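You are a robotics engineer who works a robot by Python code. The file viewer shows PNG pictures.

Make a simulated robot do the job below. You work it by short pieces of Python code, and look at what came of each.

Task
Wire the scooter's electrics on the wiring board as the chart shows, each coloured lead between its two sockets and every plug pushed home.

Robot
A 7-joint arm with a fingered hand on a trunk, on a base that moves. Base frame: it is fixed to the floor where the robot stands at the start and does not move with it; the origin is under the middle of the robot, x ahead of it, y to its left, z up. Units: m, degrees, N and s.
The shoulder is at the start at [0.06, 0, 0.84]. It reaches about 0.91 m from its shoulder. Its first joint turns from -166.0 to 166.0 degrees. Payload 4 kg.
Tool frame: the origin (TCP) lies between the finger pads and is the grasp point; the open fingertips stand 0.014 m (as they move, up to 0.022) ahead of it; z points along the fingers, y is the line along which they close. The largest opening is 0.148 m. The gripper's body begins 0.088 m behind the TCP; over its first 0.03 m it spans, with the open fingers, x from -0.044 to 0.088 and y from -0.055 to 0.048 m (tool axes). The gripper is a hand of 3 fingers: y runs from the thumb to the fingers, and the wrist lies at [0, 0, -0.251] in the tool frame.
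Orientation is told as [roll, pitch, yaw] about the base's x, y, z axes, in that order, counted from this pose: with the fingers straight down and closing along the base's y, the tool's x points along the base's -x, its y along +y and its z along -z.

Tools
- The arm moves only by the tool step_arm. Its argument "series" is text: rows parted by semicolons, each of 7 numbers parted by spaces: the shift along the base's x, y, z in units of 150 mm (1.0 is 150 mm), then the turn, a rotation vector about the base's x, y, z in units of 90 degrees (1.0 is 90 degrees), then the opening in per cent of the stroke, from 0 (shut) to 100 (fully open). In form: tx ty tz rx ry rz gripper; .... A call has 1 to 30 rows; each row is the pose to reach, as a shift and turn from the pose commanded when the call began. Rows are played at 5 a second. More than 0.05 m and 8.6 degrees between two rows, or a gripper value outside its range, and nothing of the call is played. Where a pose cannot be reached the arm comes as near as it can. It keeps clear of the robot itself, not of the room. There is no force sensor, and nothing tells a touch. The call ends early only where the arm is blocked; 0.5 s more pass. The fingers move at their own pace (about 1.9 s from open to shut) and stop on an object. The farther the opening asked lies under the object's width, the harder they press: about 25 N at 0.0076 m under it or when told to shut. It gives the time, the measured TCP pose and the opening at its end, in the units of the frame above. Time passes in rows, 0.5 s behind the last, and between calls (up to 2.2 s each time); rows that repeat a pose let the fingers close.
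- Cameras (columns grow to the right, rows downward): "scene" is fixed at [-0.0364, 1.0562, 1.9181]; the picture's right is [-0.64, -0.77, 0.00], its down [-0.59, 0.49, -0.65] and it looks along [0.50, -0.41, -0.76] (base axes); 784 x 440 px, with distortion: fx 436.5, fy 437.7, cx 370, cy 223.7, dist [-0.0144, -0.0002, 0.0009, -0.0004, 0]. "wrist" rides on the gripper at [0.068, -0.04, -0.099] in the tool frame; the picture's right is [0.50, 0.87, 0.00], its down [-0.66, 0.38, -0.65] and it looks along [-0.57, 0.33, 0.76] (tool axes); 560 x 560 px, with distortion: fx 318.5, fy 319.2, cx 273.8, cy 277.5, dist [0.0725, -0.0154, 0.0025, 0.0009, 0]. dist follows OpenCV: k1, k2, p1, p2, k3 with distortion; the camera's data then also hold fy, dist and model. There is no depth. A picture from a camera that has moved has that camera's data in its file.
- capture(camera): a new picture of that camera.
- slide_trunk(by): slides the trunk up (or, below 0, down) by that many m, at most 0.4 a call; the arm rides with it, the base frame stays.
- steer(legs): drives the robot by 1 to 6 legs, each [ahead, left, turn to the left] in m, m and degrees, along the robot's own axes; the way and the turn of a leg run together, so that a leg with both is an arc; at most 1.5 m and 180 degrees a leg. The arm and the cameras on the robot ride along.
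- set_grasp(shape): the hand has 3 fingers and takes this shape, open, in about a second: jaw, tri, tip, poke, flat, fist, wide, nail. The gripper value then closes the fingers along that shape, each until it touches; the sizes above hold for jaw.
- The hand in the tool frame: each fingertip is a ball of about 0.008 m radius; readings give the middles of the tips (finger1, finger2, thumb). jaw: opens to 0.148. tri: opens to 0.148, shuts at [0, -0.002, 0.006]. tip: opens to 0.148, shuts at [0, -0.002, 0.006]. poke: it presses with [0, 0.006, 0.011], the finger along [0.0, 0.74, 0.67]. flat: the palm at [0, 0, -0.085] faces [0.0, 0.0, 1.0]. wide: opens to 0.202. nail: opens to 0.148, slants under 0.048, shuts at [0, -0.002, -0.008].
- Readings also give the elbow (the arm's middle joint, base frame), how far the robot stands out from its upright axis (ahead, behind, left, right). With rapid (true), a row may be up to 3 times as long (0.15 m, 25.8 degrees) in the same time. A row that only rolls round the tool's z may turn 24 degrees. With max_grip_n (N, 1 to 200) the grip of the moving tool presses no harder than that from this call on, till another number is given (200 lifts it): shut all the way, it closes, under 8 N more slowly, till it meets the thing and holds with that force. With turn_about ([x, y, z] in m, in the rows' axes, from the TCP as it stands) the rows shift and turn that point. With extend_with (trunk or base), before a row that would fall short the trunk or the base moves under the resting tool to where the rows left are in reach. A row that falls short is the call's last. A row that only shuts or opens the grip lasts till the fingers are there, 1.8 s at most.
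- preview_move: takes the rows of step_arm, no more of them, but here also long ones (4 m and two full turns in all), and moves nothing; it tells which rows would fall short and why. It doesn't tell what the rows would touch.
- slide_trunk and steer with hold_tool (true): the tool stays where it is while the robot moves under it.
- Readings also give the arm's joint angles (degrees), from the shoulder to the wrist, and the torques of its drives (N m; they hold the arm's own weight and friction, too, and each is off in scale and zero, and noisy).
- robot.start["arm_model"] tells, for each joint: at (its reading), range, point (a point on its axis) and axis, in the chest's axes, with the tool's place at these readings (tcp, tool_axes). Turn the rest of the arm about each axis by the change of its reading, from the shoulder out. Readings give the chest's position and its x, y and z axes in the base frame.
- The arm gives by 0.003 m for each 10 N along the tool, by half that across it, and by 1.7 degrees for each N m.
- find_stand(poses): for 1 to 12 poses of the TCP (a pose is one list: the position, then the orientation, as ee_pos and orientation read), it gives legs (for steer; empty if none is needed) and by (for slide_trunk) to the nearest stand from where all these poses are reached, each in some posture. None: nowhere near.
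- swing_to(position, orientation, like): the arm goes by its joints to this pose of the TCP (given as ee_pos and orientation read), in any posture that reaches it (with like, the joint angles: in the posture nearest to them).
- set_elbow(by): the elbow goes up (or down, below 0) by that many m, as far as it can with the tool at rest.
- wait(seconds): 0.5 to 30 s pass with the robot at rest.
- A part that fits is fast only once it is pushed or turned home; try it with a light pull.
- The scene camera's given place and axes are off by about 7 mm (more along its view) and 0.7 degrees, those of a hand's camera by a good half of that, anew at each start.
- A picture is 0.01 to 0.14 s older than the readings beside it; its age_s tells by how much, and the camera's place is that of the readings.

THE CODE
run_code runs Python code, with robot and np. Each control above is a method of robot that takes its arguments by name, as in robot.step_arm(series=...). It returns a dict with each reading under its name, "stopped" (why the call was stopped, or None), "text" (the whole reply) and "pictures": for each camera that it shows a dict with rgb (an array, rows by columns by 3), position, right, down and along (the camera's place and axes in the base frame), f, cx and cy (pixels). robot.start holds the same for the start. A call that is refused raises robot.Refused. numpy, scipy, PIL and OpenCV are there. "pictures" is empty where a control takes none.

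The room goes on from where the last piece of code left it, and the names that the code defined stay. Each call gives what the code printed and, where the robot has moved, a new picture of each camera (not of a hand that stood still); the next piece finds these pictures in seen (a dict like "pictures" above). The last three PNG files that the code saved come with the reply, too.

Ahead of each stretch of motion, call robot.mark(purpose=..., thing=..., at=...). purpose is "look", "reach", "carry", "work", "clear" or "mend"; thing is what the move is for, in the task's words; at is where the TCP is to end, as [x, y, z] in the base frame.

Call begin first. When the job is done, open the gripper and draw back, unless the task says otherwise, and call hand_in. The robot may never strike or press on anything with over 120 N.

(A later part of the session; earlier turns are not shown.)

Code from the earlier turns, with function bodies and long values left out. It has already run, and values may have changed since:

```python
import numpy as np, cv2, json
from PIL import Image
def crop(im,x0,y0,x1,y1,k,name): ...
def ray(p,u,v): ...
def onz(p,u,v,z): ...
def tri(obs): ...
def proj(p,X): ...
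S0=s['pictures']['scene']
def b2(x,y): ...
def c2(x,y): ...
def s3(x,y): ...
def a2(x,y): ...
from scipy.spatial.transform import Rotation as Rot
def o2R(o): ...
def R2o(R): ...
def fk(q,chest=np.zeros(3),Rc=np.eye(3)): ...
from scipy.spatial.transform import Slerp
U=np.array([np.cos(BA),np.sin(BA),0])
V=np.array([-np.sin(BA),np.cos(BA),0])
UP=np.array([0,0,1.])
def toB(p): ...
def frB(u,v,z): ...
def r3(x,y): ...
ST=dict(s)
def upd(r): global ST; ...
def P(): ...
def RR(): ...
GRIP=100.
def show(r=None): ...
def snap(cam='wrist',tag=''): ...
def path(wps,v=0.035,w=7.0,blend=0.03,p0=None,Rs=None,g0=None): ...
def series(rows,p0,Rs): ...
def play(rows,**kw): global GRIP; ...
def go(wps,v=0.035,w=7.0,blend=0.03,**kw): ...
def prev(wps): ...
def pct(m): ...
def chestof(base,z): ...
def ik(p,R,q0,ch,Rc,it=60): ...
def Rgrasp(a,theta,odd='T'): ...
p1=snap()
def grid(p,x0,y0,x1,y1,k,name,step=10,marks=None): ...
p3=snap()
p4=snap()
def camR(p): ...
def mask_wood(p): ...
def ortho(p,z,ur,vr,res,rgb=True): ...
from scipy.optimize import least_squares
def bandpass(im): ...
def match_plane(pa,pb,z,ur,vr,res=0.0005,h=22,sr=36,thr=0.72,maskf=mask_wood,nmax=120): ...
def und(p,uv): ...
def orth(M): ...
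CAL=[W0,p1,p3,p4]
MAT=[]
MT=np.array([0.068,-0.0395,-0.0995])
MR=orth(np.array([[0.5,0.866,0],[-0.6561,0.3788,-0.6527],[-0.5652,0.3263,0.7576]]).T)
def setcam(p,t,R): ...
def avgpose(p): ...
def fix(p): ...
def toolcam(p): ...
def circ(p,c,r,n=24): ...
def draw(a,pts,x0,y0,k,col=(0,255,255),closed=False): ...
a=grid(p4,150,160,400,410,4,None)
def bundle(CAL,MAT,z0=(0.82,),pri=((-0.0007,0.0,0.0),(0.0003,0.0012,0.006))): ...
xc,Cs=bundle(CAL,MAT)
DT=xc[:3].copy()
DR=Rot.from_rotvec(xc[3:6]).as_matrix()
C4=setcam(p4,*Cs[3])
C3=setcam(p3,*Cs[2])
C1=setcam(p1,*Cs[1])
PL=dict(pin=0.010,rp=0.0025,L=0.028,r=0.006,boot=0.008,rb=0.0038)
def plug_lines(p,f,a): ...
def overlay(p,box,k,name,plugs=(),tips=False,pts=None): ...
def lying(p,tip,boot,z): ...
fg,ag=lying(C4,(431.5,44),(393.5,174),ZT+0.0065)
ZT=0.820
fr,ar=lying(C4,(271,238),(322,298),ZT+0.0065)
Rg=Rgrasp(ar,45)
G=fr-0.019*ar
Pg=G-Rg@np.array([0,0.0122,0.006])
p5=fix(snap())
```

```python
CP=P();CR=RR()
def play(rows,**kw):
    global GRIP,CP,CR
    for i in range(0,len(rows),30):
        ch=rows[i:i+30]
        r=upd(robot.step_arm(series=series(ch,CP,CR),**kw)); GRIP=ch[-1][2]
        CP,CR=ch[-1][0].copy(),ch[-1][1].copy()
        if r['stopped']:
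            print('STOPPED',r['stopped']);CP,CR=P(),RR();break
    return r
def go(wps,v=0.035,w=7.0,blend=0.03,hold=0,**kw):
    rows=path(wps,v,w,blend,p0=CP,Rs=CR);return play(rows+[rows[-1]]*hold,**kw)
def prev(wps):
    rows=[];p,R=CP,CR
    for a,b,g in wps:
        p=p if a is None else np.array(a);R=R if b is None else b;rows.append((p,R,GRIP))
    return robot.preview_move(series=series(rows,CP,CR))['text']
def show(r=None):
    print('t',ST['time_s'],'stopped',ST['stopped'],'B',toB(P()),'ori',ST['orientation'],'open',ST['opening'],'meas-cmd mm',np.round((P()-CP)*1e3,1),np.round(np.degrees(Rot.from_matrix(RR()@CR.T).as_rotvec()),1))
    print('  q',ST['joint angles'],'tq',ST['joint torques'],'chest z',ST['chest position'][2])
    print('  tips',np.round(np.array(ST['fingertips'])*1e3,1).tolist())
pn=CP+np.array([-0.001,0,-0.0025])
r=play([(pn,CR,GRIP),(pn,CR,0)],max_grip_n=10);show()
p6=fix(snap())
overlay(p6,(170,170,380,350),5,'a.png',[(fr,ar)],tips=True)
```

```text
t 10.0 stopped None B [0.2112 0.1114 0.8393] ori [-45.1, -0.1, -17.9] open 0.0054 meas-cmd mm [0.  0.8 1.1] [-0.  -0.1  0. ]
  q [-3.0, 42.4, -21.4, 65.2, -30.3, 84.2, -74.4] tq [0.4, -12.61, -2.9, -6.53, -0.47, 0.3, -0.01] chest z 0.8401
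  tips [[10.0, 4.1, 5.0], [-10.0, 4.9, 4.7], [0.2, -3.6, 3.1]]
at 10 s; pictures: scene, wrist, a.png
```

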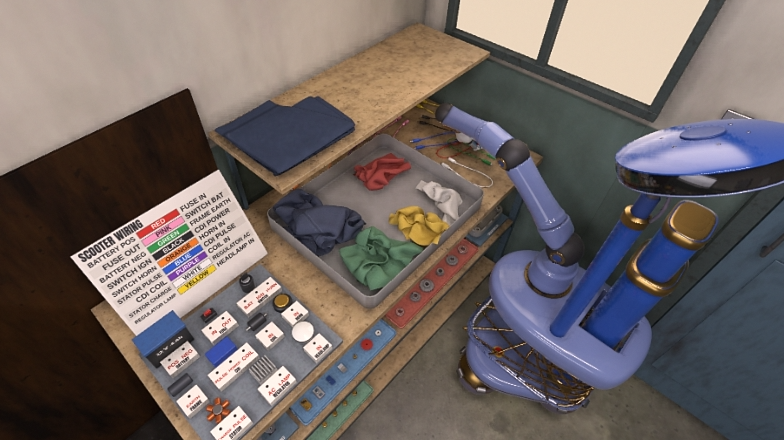

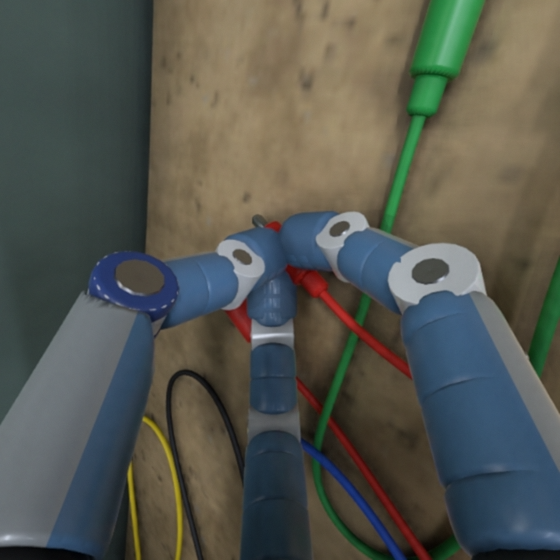

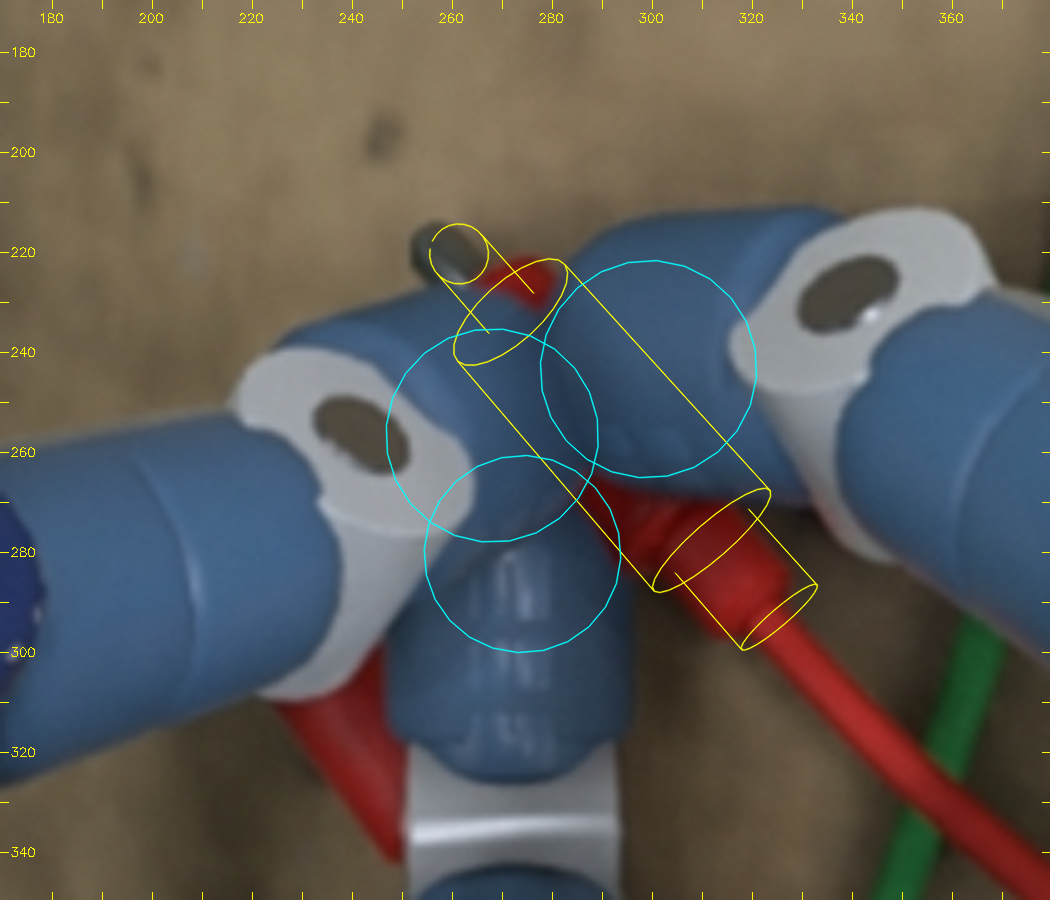

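```python
r=go([(CP+0.012*UP,None,0)],v=0.006);show()
p7=fix(snap())
overlay(p7,(170,170,380,350),5,'a.png',[(fr,ar)],tips=True)
```

```text
t 11.2 stopped None B [0.2109 0.1105 0.8506] ori [-45.1, -0.1, -17.9] open 0.0054 meas-cmd mm [-0.2 -0.2  0.4] [-0.  -0.1 -0. ]
  q [-2.8, 42.0, -21.4, 63.7, -30.4, 85.5, -75.6] tq [0.57, -12.24, -2.79, -6.85, -0.51, 0.4, -0.06] chest z 0.8401
  tips [[10.0, 4.1, 5.0], [-10.0, 4.9, 4.7], [0.2, -3.6, 3.1]]
at 11 s; pictures: scene, wrist, a.png
```

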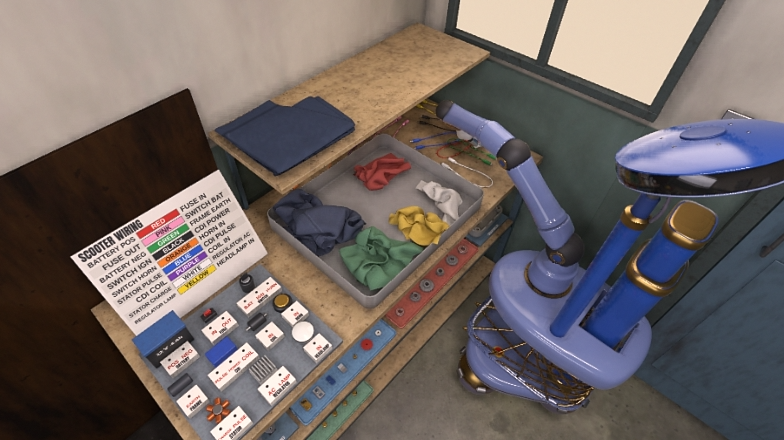

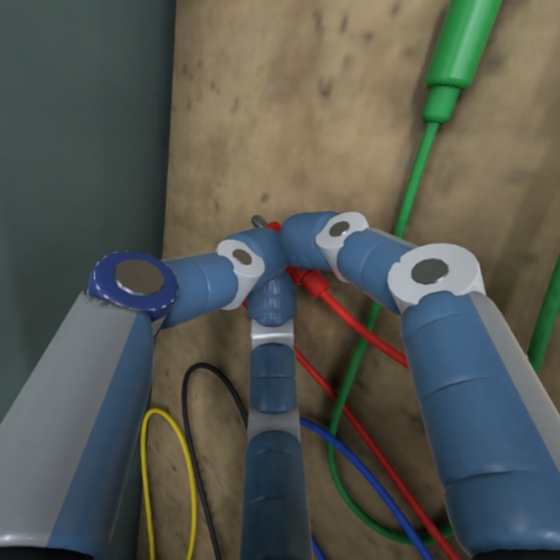

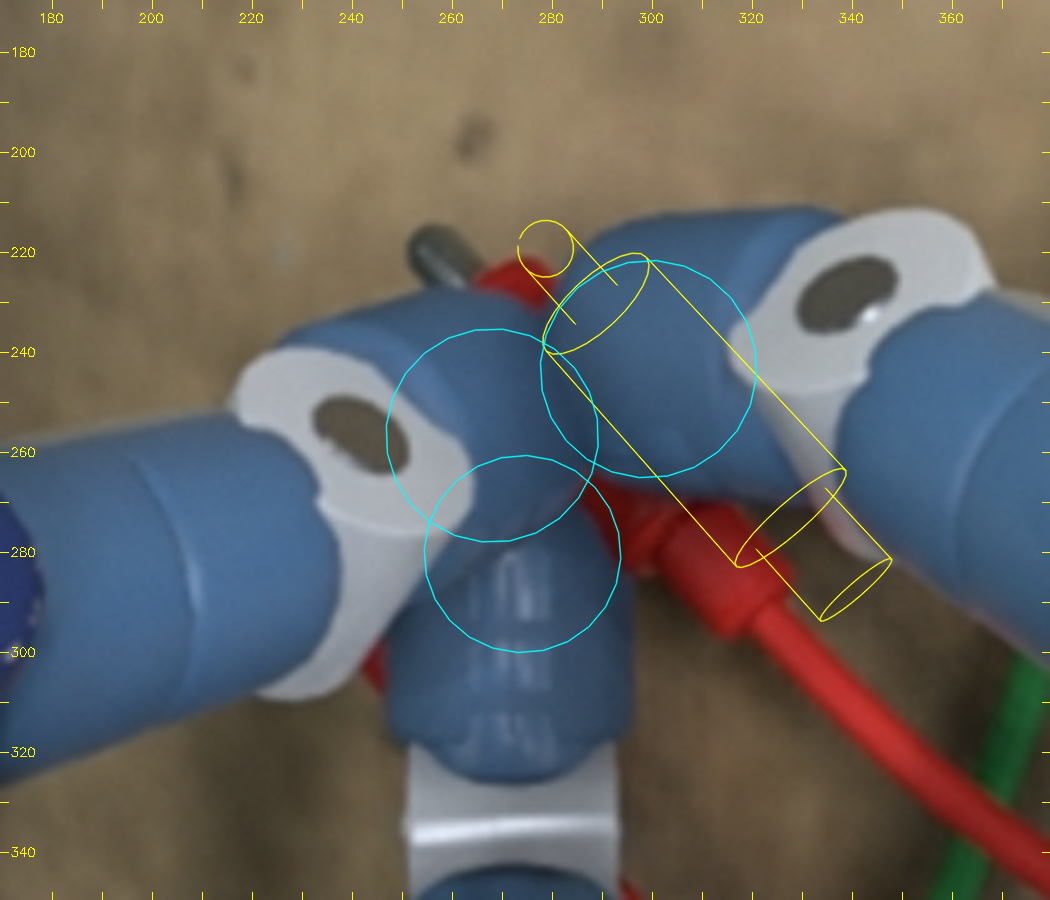

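```python
def onplane(p,u,v,n,d):
    o,e=ray(p,u,v);n=np.array(n,float);return o+e*(d-n@o)/(n@e)
TC=toolcam(p7)
print('cam in tool',TC['position'])
t=onplane(TC,257,220.5,[1,0,0],0);b=onplane(TC,320.5,290,[1,0,0],0);print(t,b,np.linalg.norm(t-b),(t-b)/np.linalg.norm(t-b))
print('expected',p6['R'].T@(fr+0.0073*ar-p6['P']),p6['R'].T@(fr-0.034*ar-p6['P']))
for nm,p,hs in [('shut',p7,[(242,257),(141,275)]),('r20',p5,[(195,234),(76,262)]),('r26',p4,[(184,228.5),(61,259)])]:
    for x in (0.010,0.012):
        print(nm,x,[onplane(TC,*h,[1,0,0],x)*1e3 for h in hs],p['tips'][2]*1e3)
def tipball(p): pass
overlay(TC,(200,190,360,320),7,'a.png',[(t-(t-b)/np.linalg.norm(t-b)*0.0073,t-b)],tips=False)
```

```text
cam in tool [ 0.0632 -0.0375 -0.0933]
[ 0.     -0.0091  0.0252] [ 0.      0.0199 -0.0025] 0.04004459122507513 [ 0.     -0.7239  0.6899]
expected [ 0.0007 -0.0075  0.0257] [ 0.0004  0.0217 -0.0035]
shut 0.01 [array([ 10.    , -17.5273, -17.8932]), array([ 10.    , -40.082 , -39.5628])] [ 0.2 -3.6  3.1]
shut 0.012 [array([ 12.    , -18.2793, -20.7272]), array([ 12.    , -39.9866, -41.5827])] [ 0.2 -3.6  3.1]
r20 0.01 [array([ 10.    , -32.235 , -17.0012]), array([ 10.    , -51.6408, -42.4476])] [ -0.5 -20.6   5.4]
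r20 0.012 [array([ 12.    , -32.4345, -19.8686]), array([ 12.    , -51.1113, -44.3591])] [ -0.5 -20.6   5.4]
r26 0.01 [array([ 10.    , -35.4771, -16.7524]), array([ 10.    , -53.9884, -43.0286])] [  0.  -26.2   6.2]
r26 0.012 [array([ 12.    , -35.5548, -19.6292]), array([ 12.    , -53.3707, -44.9183])] [  0.  -26.2   6.2]
at 11 s; pictures: a.png
```

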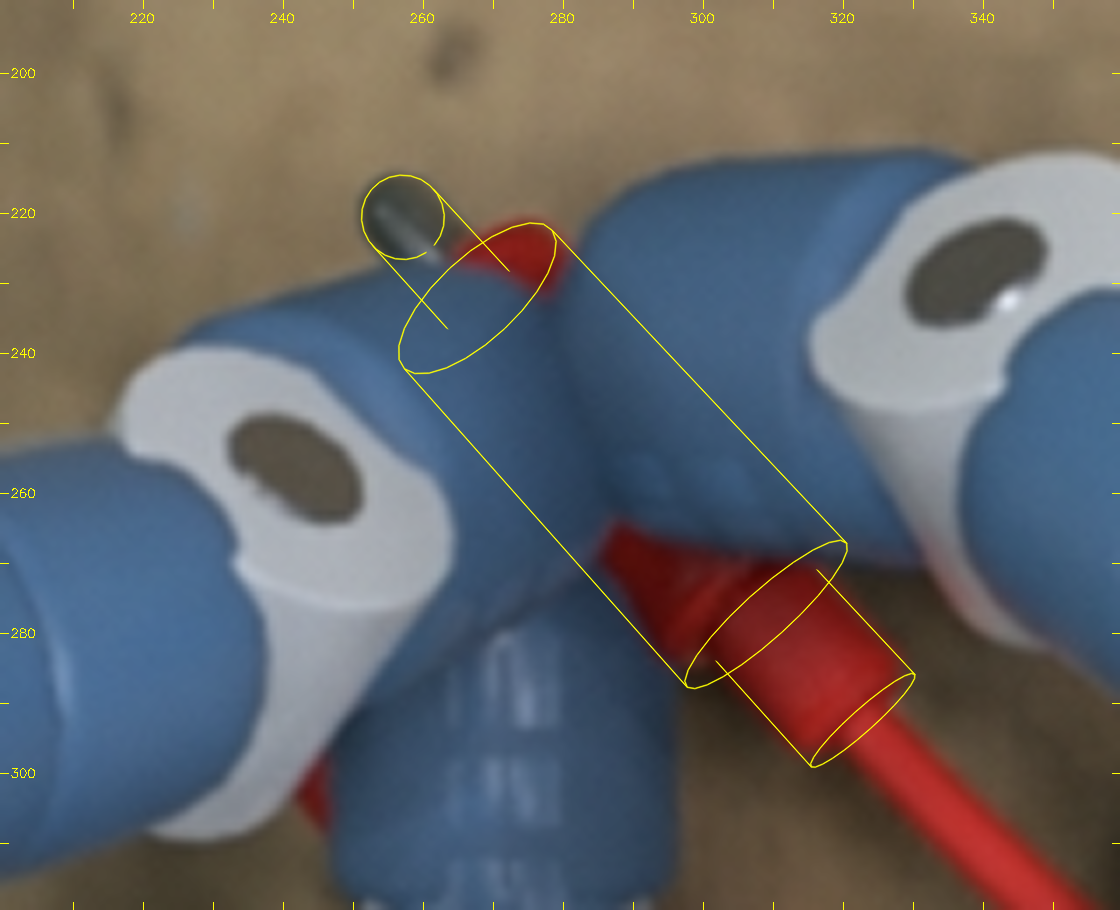

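```python
S1=snap('scene')
print('rear wall',[toB(onz(S0,*q,0)) for q in [(680,400),(733,438)]],[toB(onz(S1,*q,0)) for q in [(640,366),(700,410)]])
print('right wall',[toB(onz(S1,*q,0)) for q in [(497,276)]])
print('board',[toB(onz(S0,*a2(*q),0.83)) for q in [(755,420),(1090,720),(540,1118),(270,770)]])
print('bench left',toB(onz(S0,*a2(85,600),ZT)),toB(onz(S0,*a2(450,1118),ZT)))
print('chart foot',[toB(onz(S0,*a2(*q),ZT)) for q in [(790,372),(450,630)]])
for z in (1.0,1.05,1.1): print('chart top',z,[toB(onz(S0,*a2(*q),z)) for q in [(597,38),(3,385)]])
for z in (.88,.9,.92): print('battery top',z,[toB(onz(S0,*a2(*q),z)) for q in [(250,720),(412,600),(465,660),(300,785)]])
print('battery foot',toB(onz(S0,*a2(347,830),.83)),toB(onz(S0,*a2(495,720),.83)))
robot.mark(purpose='carry',thing='red lead, first plug to its socket',at=frB(0.283,1.275,0.87).tolist())
r=go([(CP+0.02*UP-0.01*U,None,0),(frB(0.12,0.15,0.95),None,0)],v=0.025);show()
```

```text
rear wall [array([-0.9355, -0.013 ,  0.    ]), array([-1.1519, -0.0064,  0.    ])] [array([-0.7473, -0.0432,  0.    ]), array([-1.0136, -0.0292,  0.    ])]
right wall [array([-0.0056, -0.006 , -0.    ])]
board [array([0.3684, 1.0542, 0.83  ]), array([0.0102, 1.047 , 0.83  ]), array([0.0623, 1.4381, 0.83  ]), array([0.3734, 1.4444, 0.83  ])]
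bench left [0.5946 1.4756 0.82  ] [0.1045 1.4753 0.82  ]
chart foot [array([0.3925, 1.0048, 0.82  ]), array([0.3857, 1.3075, 0.82  ])]
chart top 1.0 [array([0.6263, 0.9709, 1.    ]), array([0.6262, 1.4272, 1.    ])]
chart top 1.05 [array([0.5703, 0.9926, 1.05  ]), array([0.5702, 1.424 , 1.05  ])]
chart top 1.1 [array([0.5144, 1.0143, 1.1   ]), array([0.5143, 1.4209, 1.1   ])]
battery top 0.88 [array([0.3785, 1.4336, 0.88  ]), array([0.381 , 1.3168, 0.88  ]), array([0.3162, 1.3156, 0.88  ]), array([0.3151, 1.4326, 0.88  ])]
battery top 0.9 [array([0.3635, 1.4324, 0.9   ]), array([0.3659, 1.3178, 0.9   ]), array([0.3024, 1.3166, 0.9   ]), array([0.3013, 1.4314, 0.9   ])]
battery top 0.92 [array([0.3484, 1.4312, 0.92  ]), array([0.3508, 1.3188, 0.92  ]), array([0.2886, 1.3176, 0.92  ]), array([0.2875, 1.4302, 0.92  ])]
battery foot [0.2997 1.4295 0.83  ] [0.2973 1.3225 0.83  ]
t 13.3 stopped None B [0.1191 0.1511 0.9509] ori [-45.2, -0.2, -18.2] open 0.0055 meas-cmd mm [-1.   1.   0.9] [-0.2 -0.2 -0.3]
  q [-10.7, 20.9, -22.7, 79.8, -35.9, 92.1, -74.7] tq [0.73, -9.08, -1.94, -7.23, -0.45, 0.47, -0.07] chest z 0.8401
  tips [[10.0, 4.1, 5.0], [-10.0, 4.9, 4.7], [0.2, -3.6, 3.1]]
at 13 s; pictures: scene, wrist
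```

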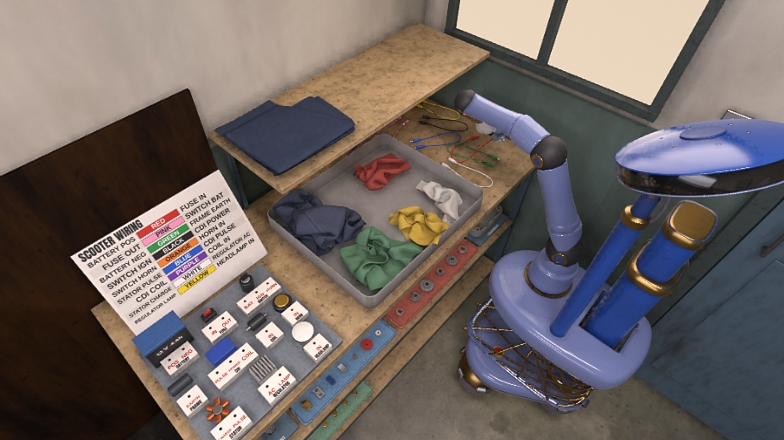

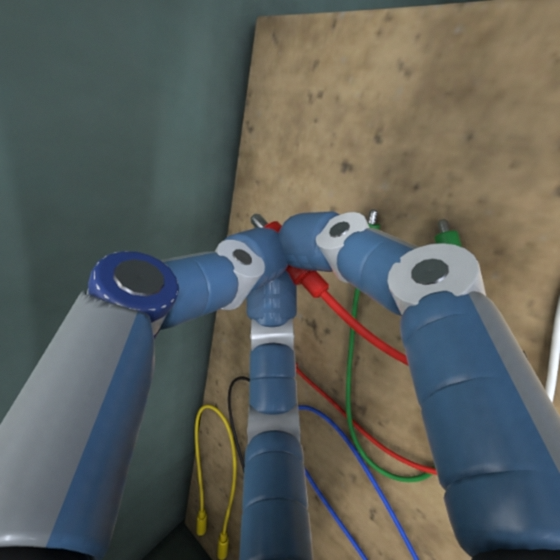

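```python
def Rins(a_t,az):
    """tool orientation that sets the plug axis a_t (tool) straight down, the hand leaning toward bench azimuth az (0=+u, 90=+v, 180=robot)"""
    a_t=np.array(a_t,float);a_t/=np.linalg.norm(a_t)
    h=np.array([0,0,-1.]);h=h-a_t*(h@a_t);h/=np.linalg.norm(h)
    H=np.cos(np.radians(az))*U+np.sin(np.radians(az))*V
    return np.array([-UP,H,np.cross(-UP,H)]).T@np.array([a_t,h,np.cross(a_t,h)])
a_t=np.array([0,-0.724,0.690]);Ri=Rins(a_t,180);print(R2o(Ri),np.degrees(Rot.from_matrix(Ri@CR.T).magnitude()))
def sim(wps,base=None,cz=None,q=None,p0=None,R0_=None,every=3,v=0.035):
    ch,Rc=chestof(ST['robot x, y, heading'] if base is None else base,ST['chest position'][2] if cz is None else cz)
    q=ST['joint angles'] if q is None else q
    rows=path(wps,v=v,p0=CP if p0 is None else p0,Rs=CR if R0_ is None else R0_)
    for i,(p,R,g) in enumerate(rows):
        q,e,pts=ik(p,R,q,ch,Rc)
        if i%every==0 or i==len(rows)-1: print(i,toB(p).round(3),q.round(0),'e',round(e,3),'elb',toB(pts[3]).round(2),'wr',toB(pts[5]).round(3))
    return q
qq=sim([(frB(0.10,0.2,1.05),None,0),(frB(0.10,0.25,1.25),Ri,0)])
for bu,cz in [(-0.5,0.84),(-0.42,0.84),(-0.5,0.7)]:
    b=frB(bu,1.2,0);print(bu,cz)
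    ch,Rc=chestof([b[0],b[1],6.4],cz)
    for t in [(0.283,1.275,0.87),(0.166,1.33,0.87),(0.048,1.4,0.87),(0.048,1.11,0.87),(-0.02,1.2,0.78),(0.2,1.0,1.25)]:
        q,e,pts=ik(frB(*t),Ri,[0,0,0,90,0,45,90],ch,Rc,200);print(t,q.round(0),round(e,3))
```

```text
[ 46.3774   0.     -83.6   ] 108.20630348448418
0 [0.118 0.155 0.959] [-11.  20. -23.  79. -36.  93. -75.] e 0.0 elb [-0.13  0.38  1.14] wr [0.191 0.316 1.136]
3 [0.103 0.194 1.039] [-15.  18. -22.  68. -37. 107. -80.] e 0.0 elb [-0.14  0.38  1.15] wr [0.175 0.354 1.218]
6 [0.1   0.209 1.084] [-10.  18. -23.  52. -26. 114. -76.] e 0.0 elb [-0.14  0.37  1.15] wr [0.147 0.33  1.298]
9 [0.1   0.218 1.123] [ -8.  19. -33.  38.  -7. 115. -69.] e 0.021 elb [-0.13  0.36  1.15] wr [0.103 0.296 1.361]
12 [0.1   0.228 1.161] [  2.  17. -28.  30.   6. 115. -54.] e 0.027 elb [-0.15  0.34  1.15] wr [0.048 0.268 1.403]
15 [0.1   0.237 1.199] [  6.   9. -25.  36.  15. 110. -39.] e 0.0 elb [-0.19  0.34  1.17] wr [-0.011  0.251  1.424]
18 [0.1   0.247 1.237] [  3.  -1. -24.  48.  17.  95. -24.] e 0.0 elb [-0.25  0.35  1.18] wr [-0.065  0.247  1.426]
20 [0.1  0.25 1.25] [  2.  -5. -22.  52.  16.  89. -19.] e 0.0 elb [-0.27  0.35  1.18] wr [-0.082  0.25   1.423]
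-0.5 0.84
(0.283, 1.275, 0.87) [ -2.  36.  10.  70. -23.  30.  23.] 0.0
(0.166, 1.33, 0.87) [-12.  18.   6.  98. -38.  24.  46.] 0.0
(0.048, 1.4, 0.87) [-16.   6.  18. 115. -56.  31.  75.] 0.0
(0.048, 1.11, 0.87) [ -5.  -2. -21. 123.  38.  18. -49.] 0.0
(-0.02, 1.2, 0.78) [ 11.  -6.  11. 146. -10.  -7.  10.] 0.0
(0.2, 1.0, 1.25) [ 24.  36.   6.  10.  10.  83. -16.] 0.079
-0.42 0.84
(0.283, 1.275, 0.87) [ -4.  22.   7.  92. -25.  22.  29.] 0.0
(0.166, 1.33, 0.87) [-12.   6.   9. 114. -46.  22.  58.] 0.0
(0.048, 1.4, 0.87) [-10.  -6.  29. 126. -53.  32.  80.] 0.0
(0.048, 1.11, 0.87) [-19. -19. -34. 136.   7.  16. -23.] 0.0
(-0.02, 1.2, 0.78) [  1. -25.   1. 147. -24.  -1.  25.] 0.137
(0.2, 1.0, 1.25) [ 28.  34.  -9.   3.  29.  93. -17.] 0.042
-0.5 0.7
(0.283, 1.275, 0.87) [ -3.  39.  12.  40. -17.  56.  13.] 0.0
(0.166, 1.33, 0.87) [ -8.  15.  11.  77. -23.  45.  28.] 0.0
(0.048, 1.4, 0.87) [-16.   1.  17.  95. -32.  48.  47.] 0.0
(0.048, 1.11, 0.87) [ -0.  -8. -15. 103.  14.  40. -22.] 0.0
(-0.02, 1.2, 0.78) [-11. -20.  -9. 130. -11.  24.  10.] 0.0
(0.2, 1.0, 1.25) [ 24.  27.  10.  16.   7.  78. -13.] 0.164
at 13 s; pictures: none, as the robot has not moved
```

```python
wps=[(frB(0.06,0.19,1.02),Slerp([0,1],Rot.from_matrix([CR,Ri]))(0.25).as_matrix(),0),(frB(0.06,0.24,1.24),Ri,0)]
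qq=sim(wps)
print(prev(wps))
r=go(wps);show()
upd(robot.wait(seconds=0.5))
S1=snap('scene');grid(S1,400,40,600,240,5,'a.png')
```

```text
0 [0.116 0.153 0.955] [-11.  19. -23.  80. -35.  92. -74.] e 0.0 elb [-0.13  0.37  1.15] wr [0.186 0.311 1.137]
3 [0.075 0.18  1.002] [-11.   8. -23.  80. -27.  96. -67.] e 0.0 elb [-0.2   0.36  1.17] wr [0.119 0.298 1.219]
6 [0.06  0.198 1.057] [-10.   2. -25.  73. -16. 100. -60.] e 0.0 elb [-0.23  0.35  1.18] wr [0.06  0.274 1.296]
9 [0.06  0.211 1.112] [ -7.  -1. -27.  65.  -5. 101. -51.] e 0.0 elb [-0.25  0.35  1.18] wr [0.005 0.25  1.353]
12 [0.06  0.223 1.167] [ -5.  -5. -29.  60.   5.  99. -39.] e 0.0 elb [-0.27  0.34  1.18] wr [-0.052  0.236  1.391]
15 [0.06  0.236 1.222] [ -5. -11. -27.  60.  11.  91. -25.] e 0.0 elb [-0.31  0.34  1.18] wr [-0.106  0.236  1.41 ]
17 [0.06 0.24 1.24] [ -4. -13. -26.  61.  11.  87. -20.] e 0.0 elb [-0.32  0.34  1.18] wr [-0.122  0.24   1.413]
every row is in reach
fingertips at the last pose, as now bent (base frame): [[0.553, -0.003, 1.24], [0.555, -0.023, 1.24], [0.547, -0.014, 1.236]]
t 17.4 stopped None B [0.0587 0.2421 1.2416] ori [46.4, 0.5, -83.8] open 0.0 meas-cmd mm [-1.5  1.9  1.6] [ 0.5  0.  -0.2]
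  q [-2.6, -12.3, -25.3, 60.0, 12.4, 88.0, -19.7] tq [0.38, -2.3, 0.99, -4.96, 0.3, -1.08, -0.03] chest z 0.8401
  tips [[7.0, 3.8, 6.2], [-7.4, 4.3, 6.2], [-0.5, -4.3, 5.9]]
at 18 s; pictures: scene, wrist, a.png
```

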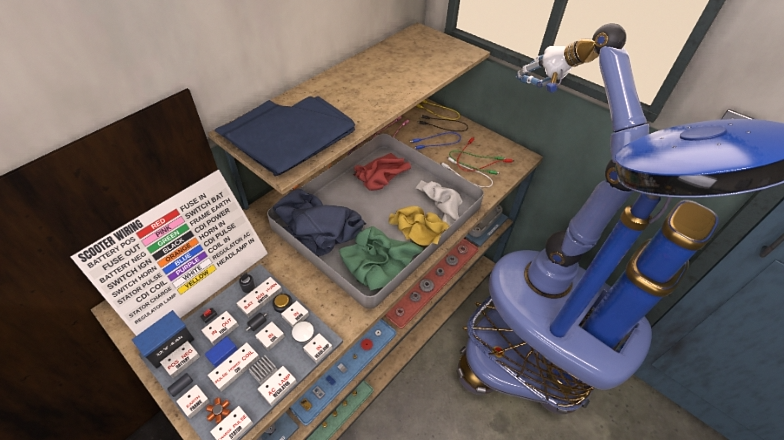

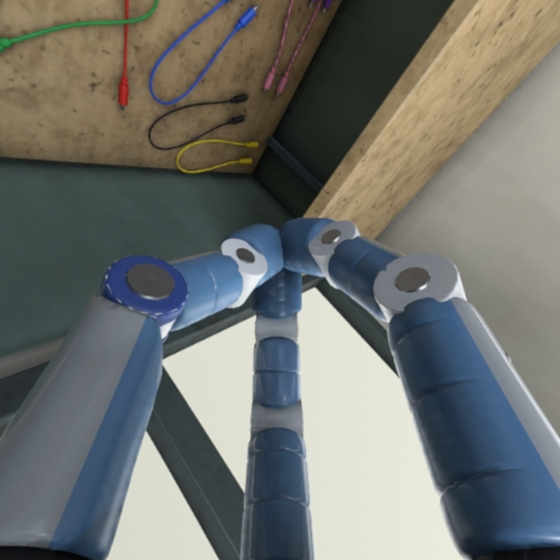

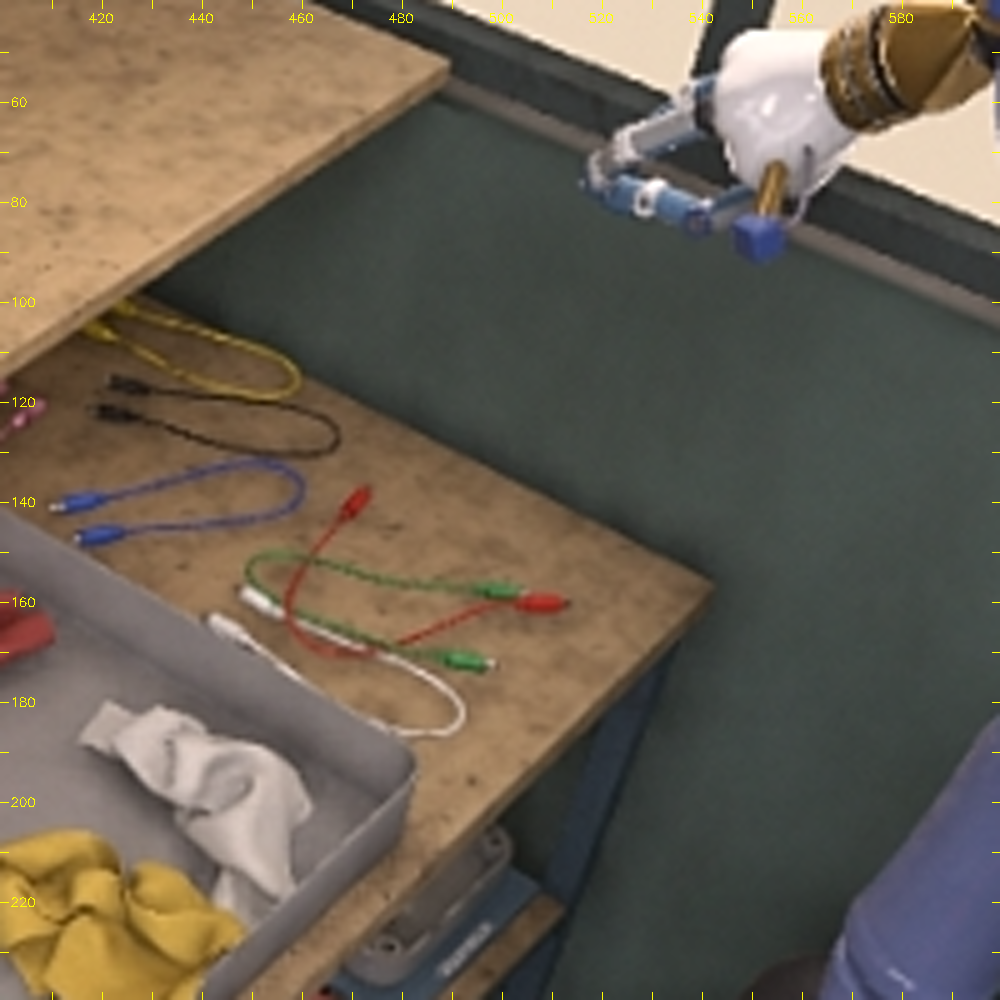

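```python
p8=fix(snap())
for nm,q in dict(r1tip=(513.5,160),r1boot=(502,160),r2tip=(474,137),r2boot=(467,144),g1tip=(504,158),g1boot=(493,157),g2tip=(498,172.5),g2boot=(487,170.5)).items(): print(nm,toB(onz(S1,*q,0.826)))
print('old g1tip by scene',toB(onz(S0,*b2(764,471),0.8265)),' wrist: 0.1125 0.137')
print('r2',toB(onz(p8,123,109,0.826)),toB(onz(p8,125,76,0.826)))
grid(p8,0,0,350,200,3,'a.png')
o=ortho(S1,0.823,(0.0,0.6),(0.0,0.45),0.0007)[0];o2=ortho(p8,0.823,(0.0,0.6),(0.0,0.45),0.0007)[0]
Image.fromarray(np.hstack([o,o2])).save('b.png')
```

```text
r1tip [0.0656 0.103  0.826 ]
r1boot [0.0968 0.133  0.826 ]
r2tip [0.2512 0.0934 0.826 ]
r2boot [0.2461 0.1478 0.826 ]
g1tip [0.0975 0.1181 0.826 ]
g1boot [0.1307 0.1421 0.826 ]
g2tip [0.07   0.2016 0.826 ]
g2boot [0.105  0.2205 0.826 ]
old g1tip by scene [0.1163 0.1376 0.8265]  wrist: 0.1125 0.137
r2 [0.2539 0.0934 0.826 ] [0.2469 0.1376 0.826 ]
at 18 s; pictures: a.png, b.png
```

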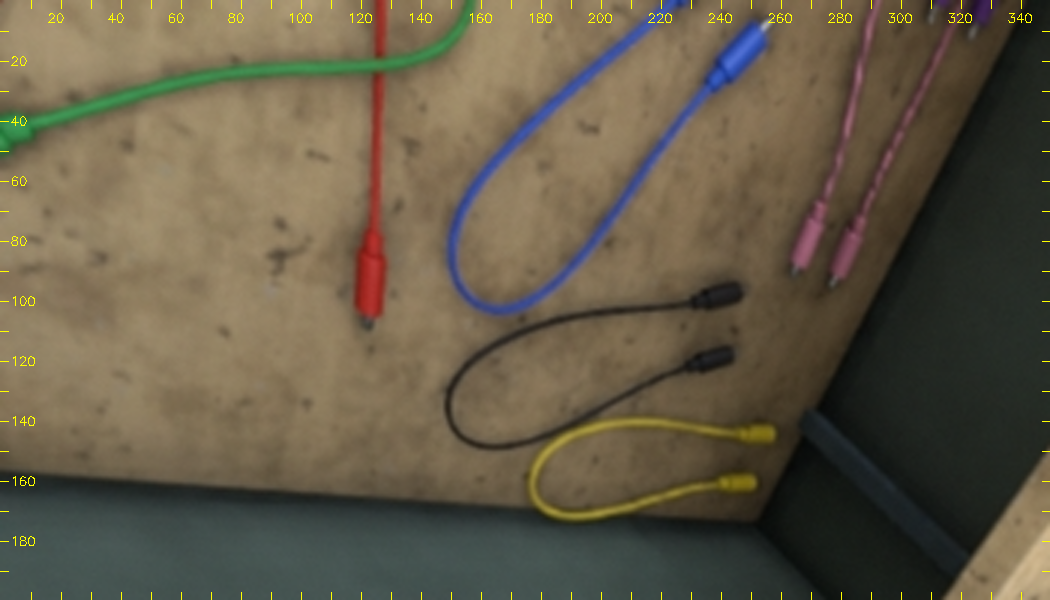

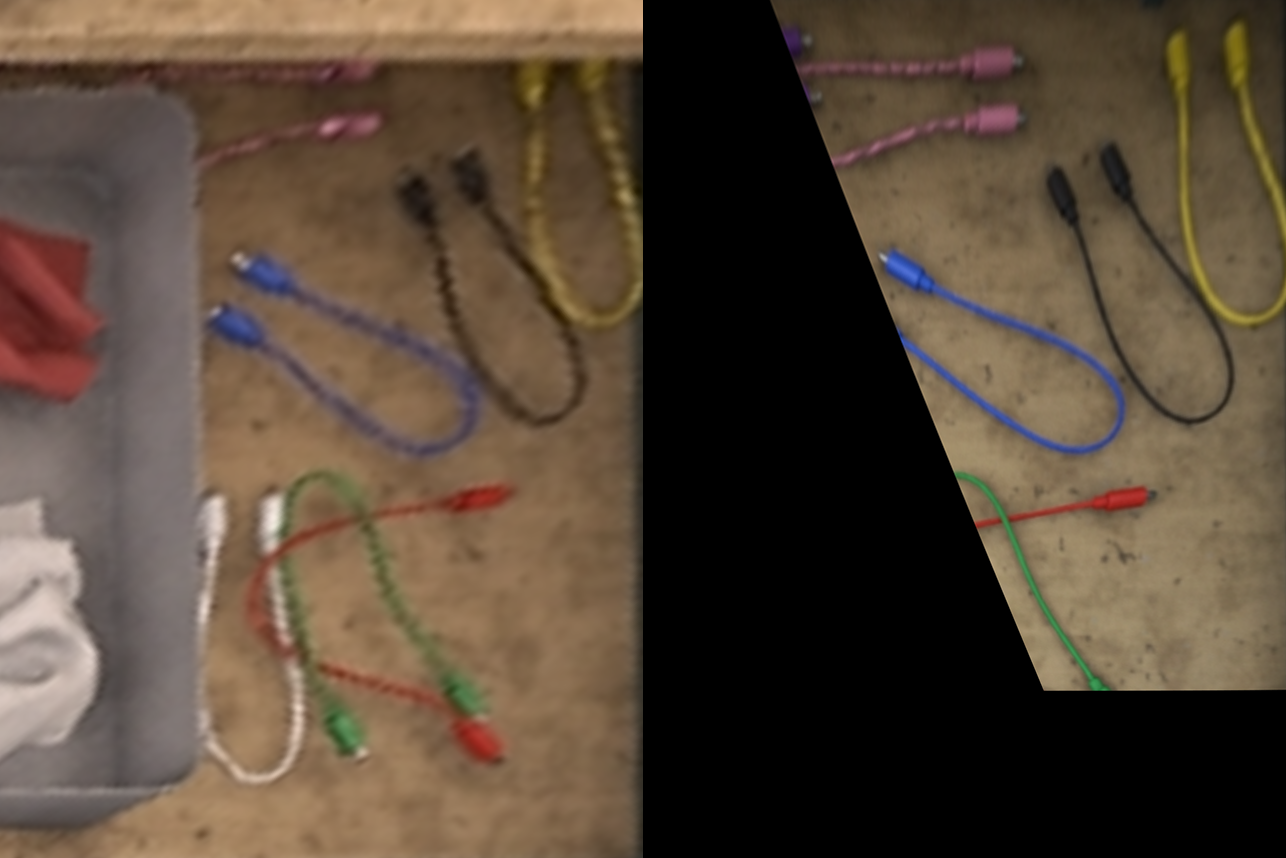

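```python
robot.mark(purpose='mend',thing='red lead, grasp anew after it slipped',at=frB(0.24,0.13,0.84).tolist())
Rl=Rgrasp(-V+0.15*U,62)
wps=[(frB(0.09,0.17,0.96),Rl,pct(0.045))]
qq=sim(wps,every=5)
r=go(wps,max_grip_n=200);show()
p9=fix(snap())
grid(p9,150,150,550,500,3,'a.png')
```

```text
0 [0.061 0.239 1.235] [ -3. -13. -26.  61.  12.  88. -22.] e 0.0 elb [-0.32  0.34  1.18] wr [-0.118  0.238  1.411]
5 [0.069 0.219 1.158] [ -6.  -7. -32.  65.  10.  94. -54.] e 0.0 elb [-0.28  0.34  1.18] wr [-0.056  0.217  1.375]
10 [0.078 0.199 1.075] [ -9.  -3. -30.  74.  -3.  91. -82.] e 0.0 elb [-0.26  0.34  1.18] wr [0.012 0.231 1.315]
15 [0.086 0.178 0.993] [ -12.   -2.  -27.   89.  -20.   81. -100.] e 0.0 elb [-0.25  0.35  1.18] wr [0.061 0.269 1.225]
18 [0.09 0.17 0.96] [ -14.   -1.  -25.   97.  -27.   76. -105.] e 0.0 elb [-0.25  0.35  1.18] wr [0.073 0.286 1.181]
t 22.2 stopped None B [0.0888 0.1728 0.9595] ori [-28.2, -0.4, 14.5] open 0.0445 meas-cmd mm [-1.5  2.6 -0.5] [-0.1 -0.4 -0.4]
  q [-12.3, -1.0, -23.6, 96.8, -27.6, 75.3, -104.6] tq [0.42, -5.01, 0.23, -6.74, -0.33, -0.31, -0.07] chest z 0.8401
  tips [[25.9, 15.2, 5.9], [-26.3, 14.9, 6.0], [-0.6, -30.5, 6.2]]
at 22 s; pictures: scene, wrist, a.png
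```

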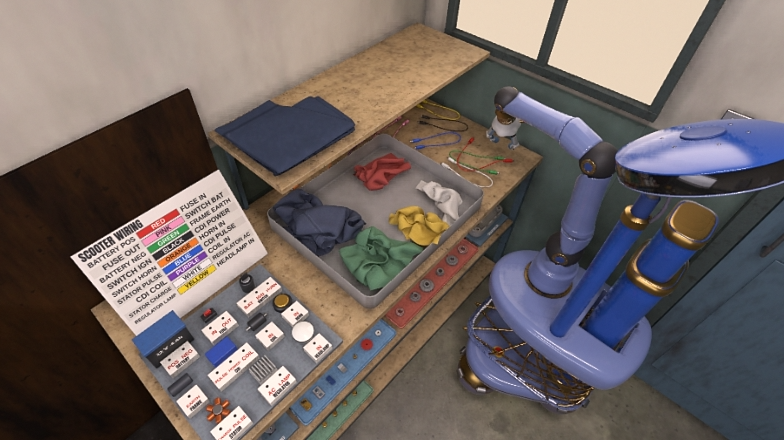

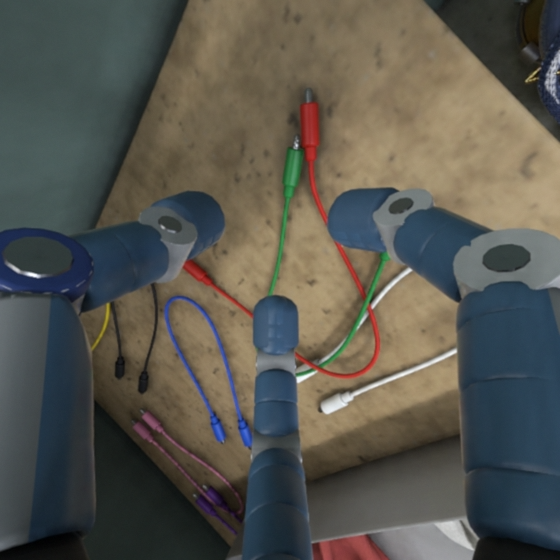

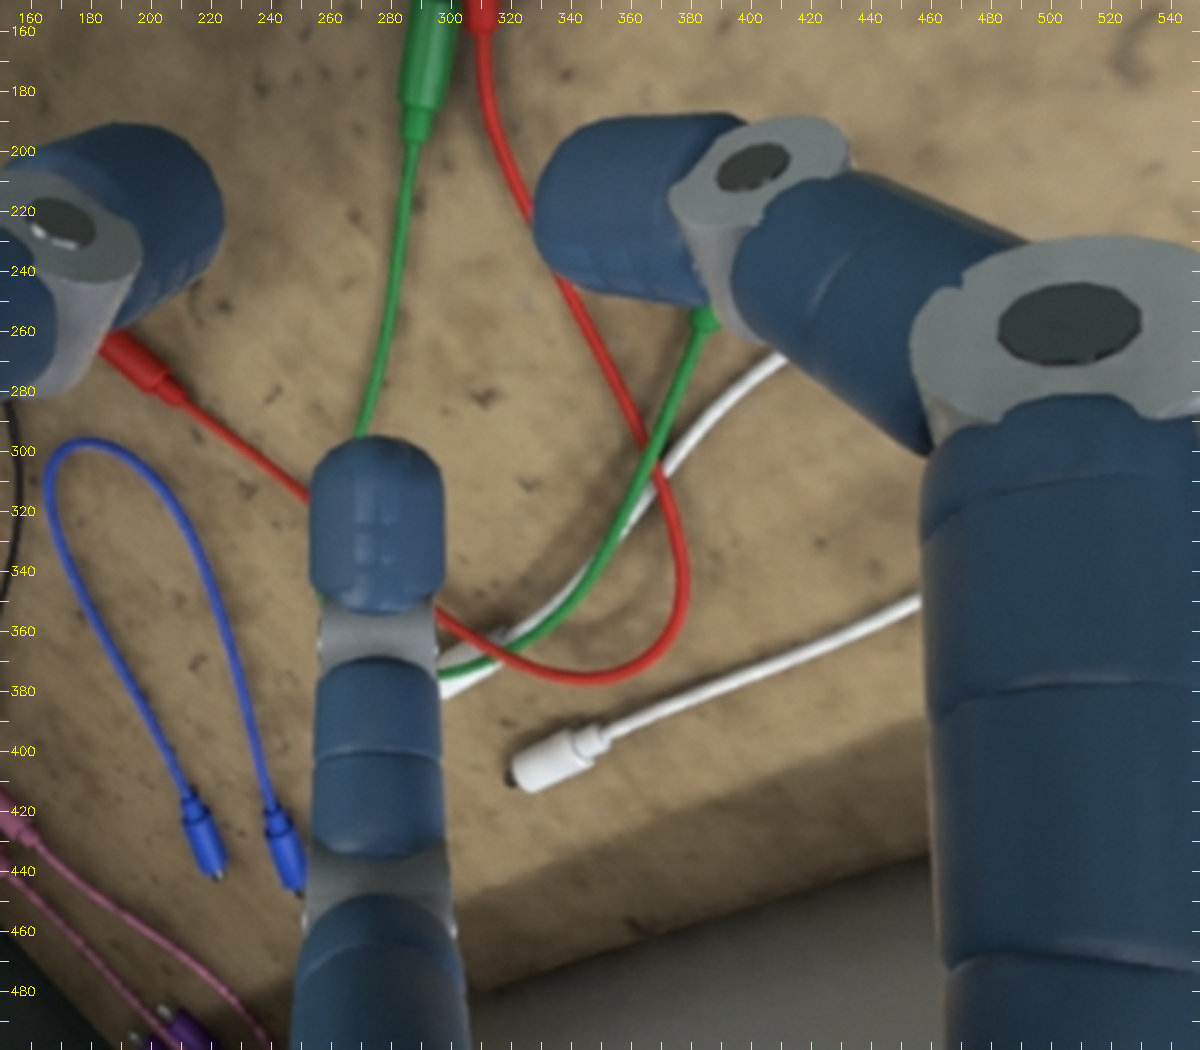

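```python
fB,aB=lying(p8,(123,109),(125,76),ZT+0.0065)
print(toB(fB),aB,toB(onz(p9,210,282,ZT+0.0065)))
Rg=Rgrasp(aB,43)
def gpose(f,a,R,back=0.019,h=0.0065,z=None,pt=(0,0.0096,0.0056)):
    G=f-back*a;G=np.array([G[0],G[1],(ZT if z is None else z)+h]);return G-R@np.array(pt)
Pg=gpose(fB,aB,Rg)
wps=[(Pg-0.06*U+0.02*V+0.05*UP,Rg,pct(0.03)),(Pg+0.028*UP-0.005*U,Rg,pct(0.028))]
qq=sim(wps)
r=go(wps,v=0.03);show()
p10=fix(snap())
overlay(p10,(190,170,400,350),5,'a.png',[(fB,aB)],tips=True)
```

```text
length 0.044701234946584095
[0.252  0.1038 0.8265] [ 0.2648 -0.9643  0.    ] [0.246  0.1353 0.8265]
0 [0.097 0.168 0.955] [ -12.    0.  -24.   97.  -29.   74. -104.] e 0.0 elb [-0.24  0.35  1.18] wr [0.079 0.289 1.173]
3 [0.164 0.148 0.906] [-14.  12. -23.  98. -40.  63. -91.] e 0.0 elb [-0.17  0.37  1.16] wr [0.138 0.314 1.092]
6 [0.236 0.123 0.869] [-11.  26. -23.  88. -41.  58. -89.] e 0.0 elb [-0.1   0.38  1.13] wr [0.208 0.304 1.04 ]
7 [0.244 0.12  0.865] [-10.  28. -23.  86. -40.  58. -90.] e 0.0 elb [-0.09  0.38  1.12] wr [0.216 0.301 1.036]
t 24.4 stopped None B [0.2445 0.1207 0.8651] ori [-47.0, -0.2, 15.1] open 0.0254 meas-cmd mm [ 0.   0.6 -0.2] [ 0.1 -0.2 -0.3]
  q [-12.7, 29.0, -27.5, 85.2, -37.6, 57.1, -91.1] tq [0.02, -10.57, -3.08, -7.03, -0.49, -0.11, 0.01] chest z 0.8402
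  tips [[18.0, 10.3, 5.8], [-19.6, 11.1, 5.9], [0.2, -22.2, 5.4]]
at 24 s; pictures: scene, wrist, a.png
```

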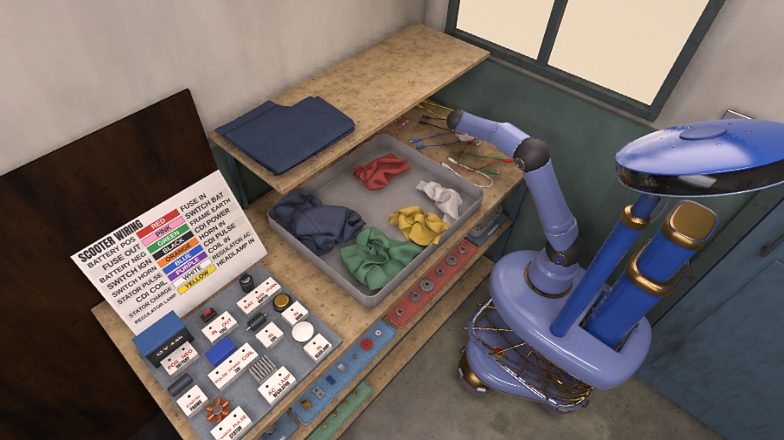

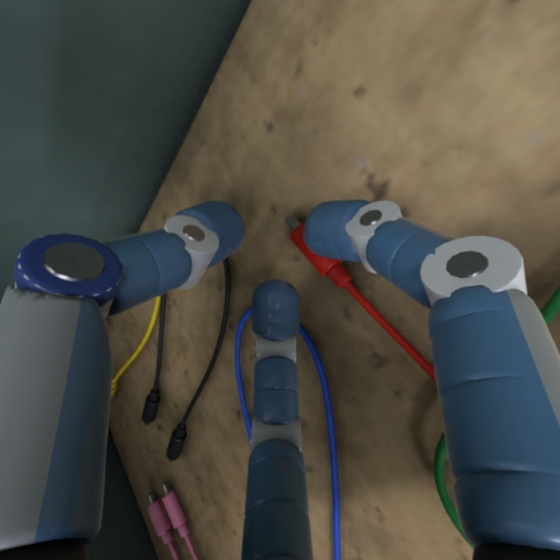

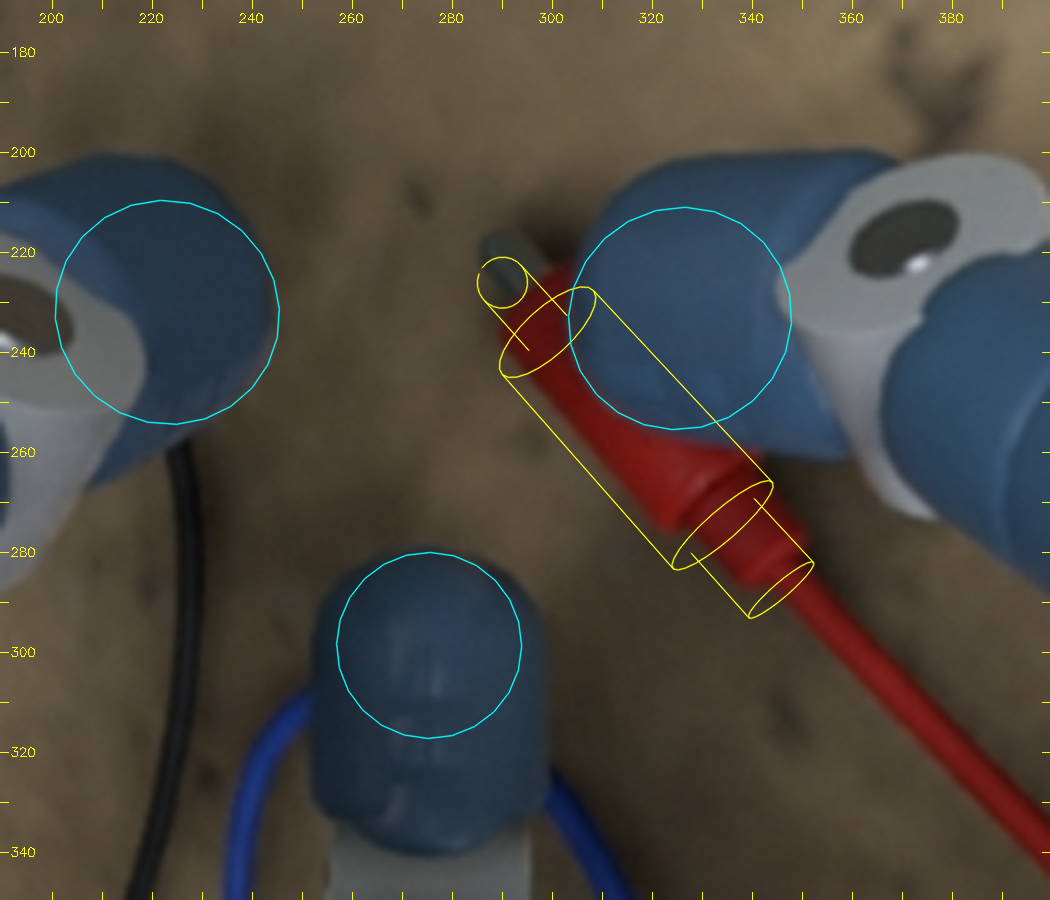

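```python
def lying2(p,ball,boot,z):
    t=onz(p,*ball,z);b=onz(p,*boot,z);a=(t-b)/np.linalg.norm(t-b);print('length',round(np.linalg.norm(t-b),4),'(0.0413)')
    return (t+b)/2+a*(0.0413/2-0.0073),a
fB,aB=lying2(p10,(290.5,220.5),(344,281.5),ZT+0.0065)
Rg=Rgrasp(aB,43);Pg=gpose(fB,aB,Rg,back=0.020,h=0.0075,pt=(0,0.0105,0.0057))
print(toB(fB),aB,toB(Pg))
r=go([(Pg+0.012*UP,Rg,None),(Pg,Rg,None)],v=0.012,blend=0.005);show()
p11=fix(snap())
overlay(p11,(190,170,400,350),5,'a.png',[(fB,aB)],tips=True)
```

```text
length 0.0404 (0.0413)
[0.2502 0.1015 0.8265] [ 0.2445 -0.9696  0.    ] [0.2479 0.1184 0.8391]
t 25.7 stopped None B [0.2488 0.1208 0.8413] ori [-47.1, -0.3, 14.1] open 0.027 meas-cmd mm [0.7 2.5 2.2] [-0.  -0.3 -0.1]
  q [-12.5, 31.5, -27.6, 86.1, -37.8, 55.2, -88.2] tq [0.32, -10.81, -3.07, -6.55, -0.41, -0.01, -0.01] chest z 0.8402
  tips [[19.4, 10.6, 6.5], [-18.4, 9.1, 6.0], [0.2, -22.2, 5.4]]
at 26 s; pictures: scene, wrist, a.png
```

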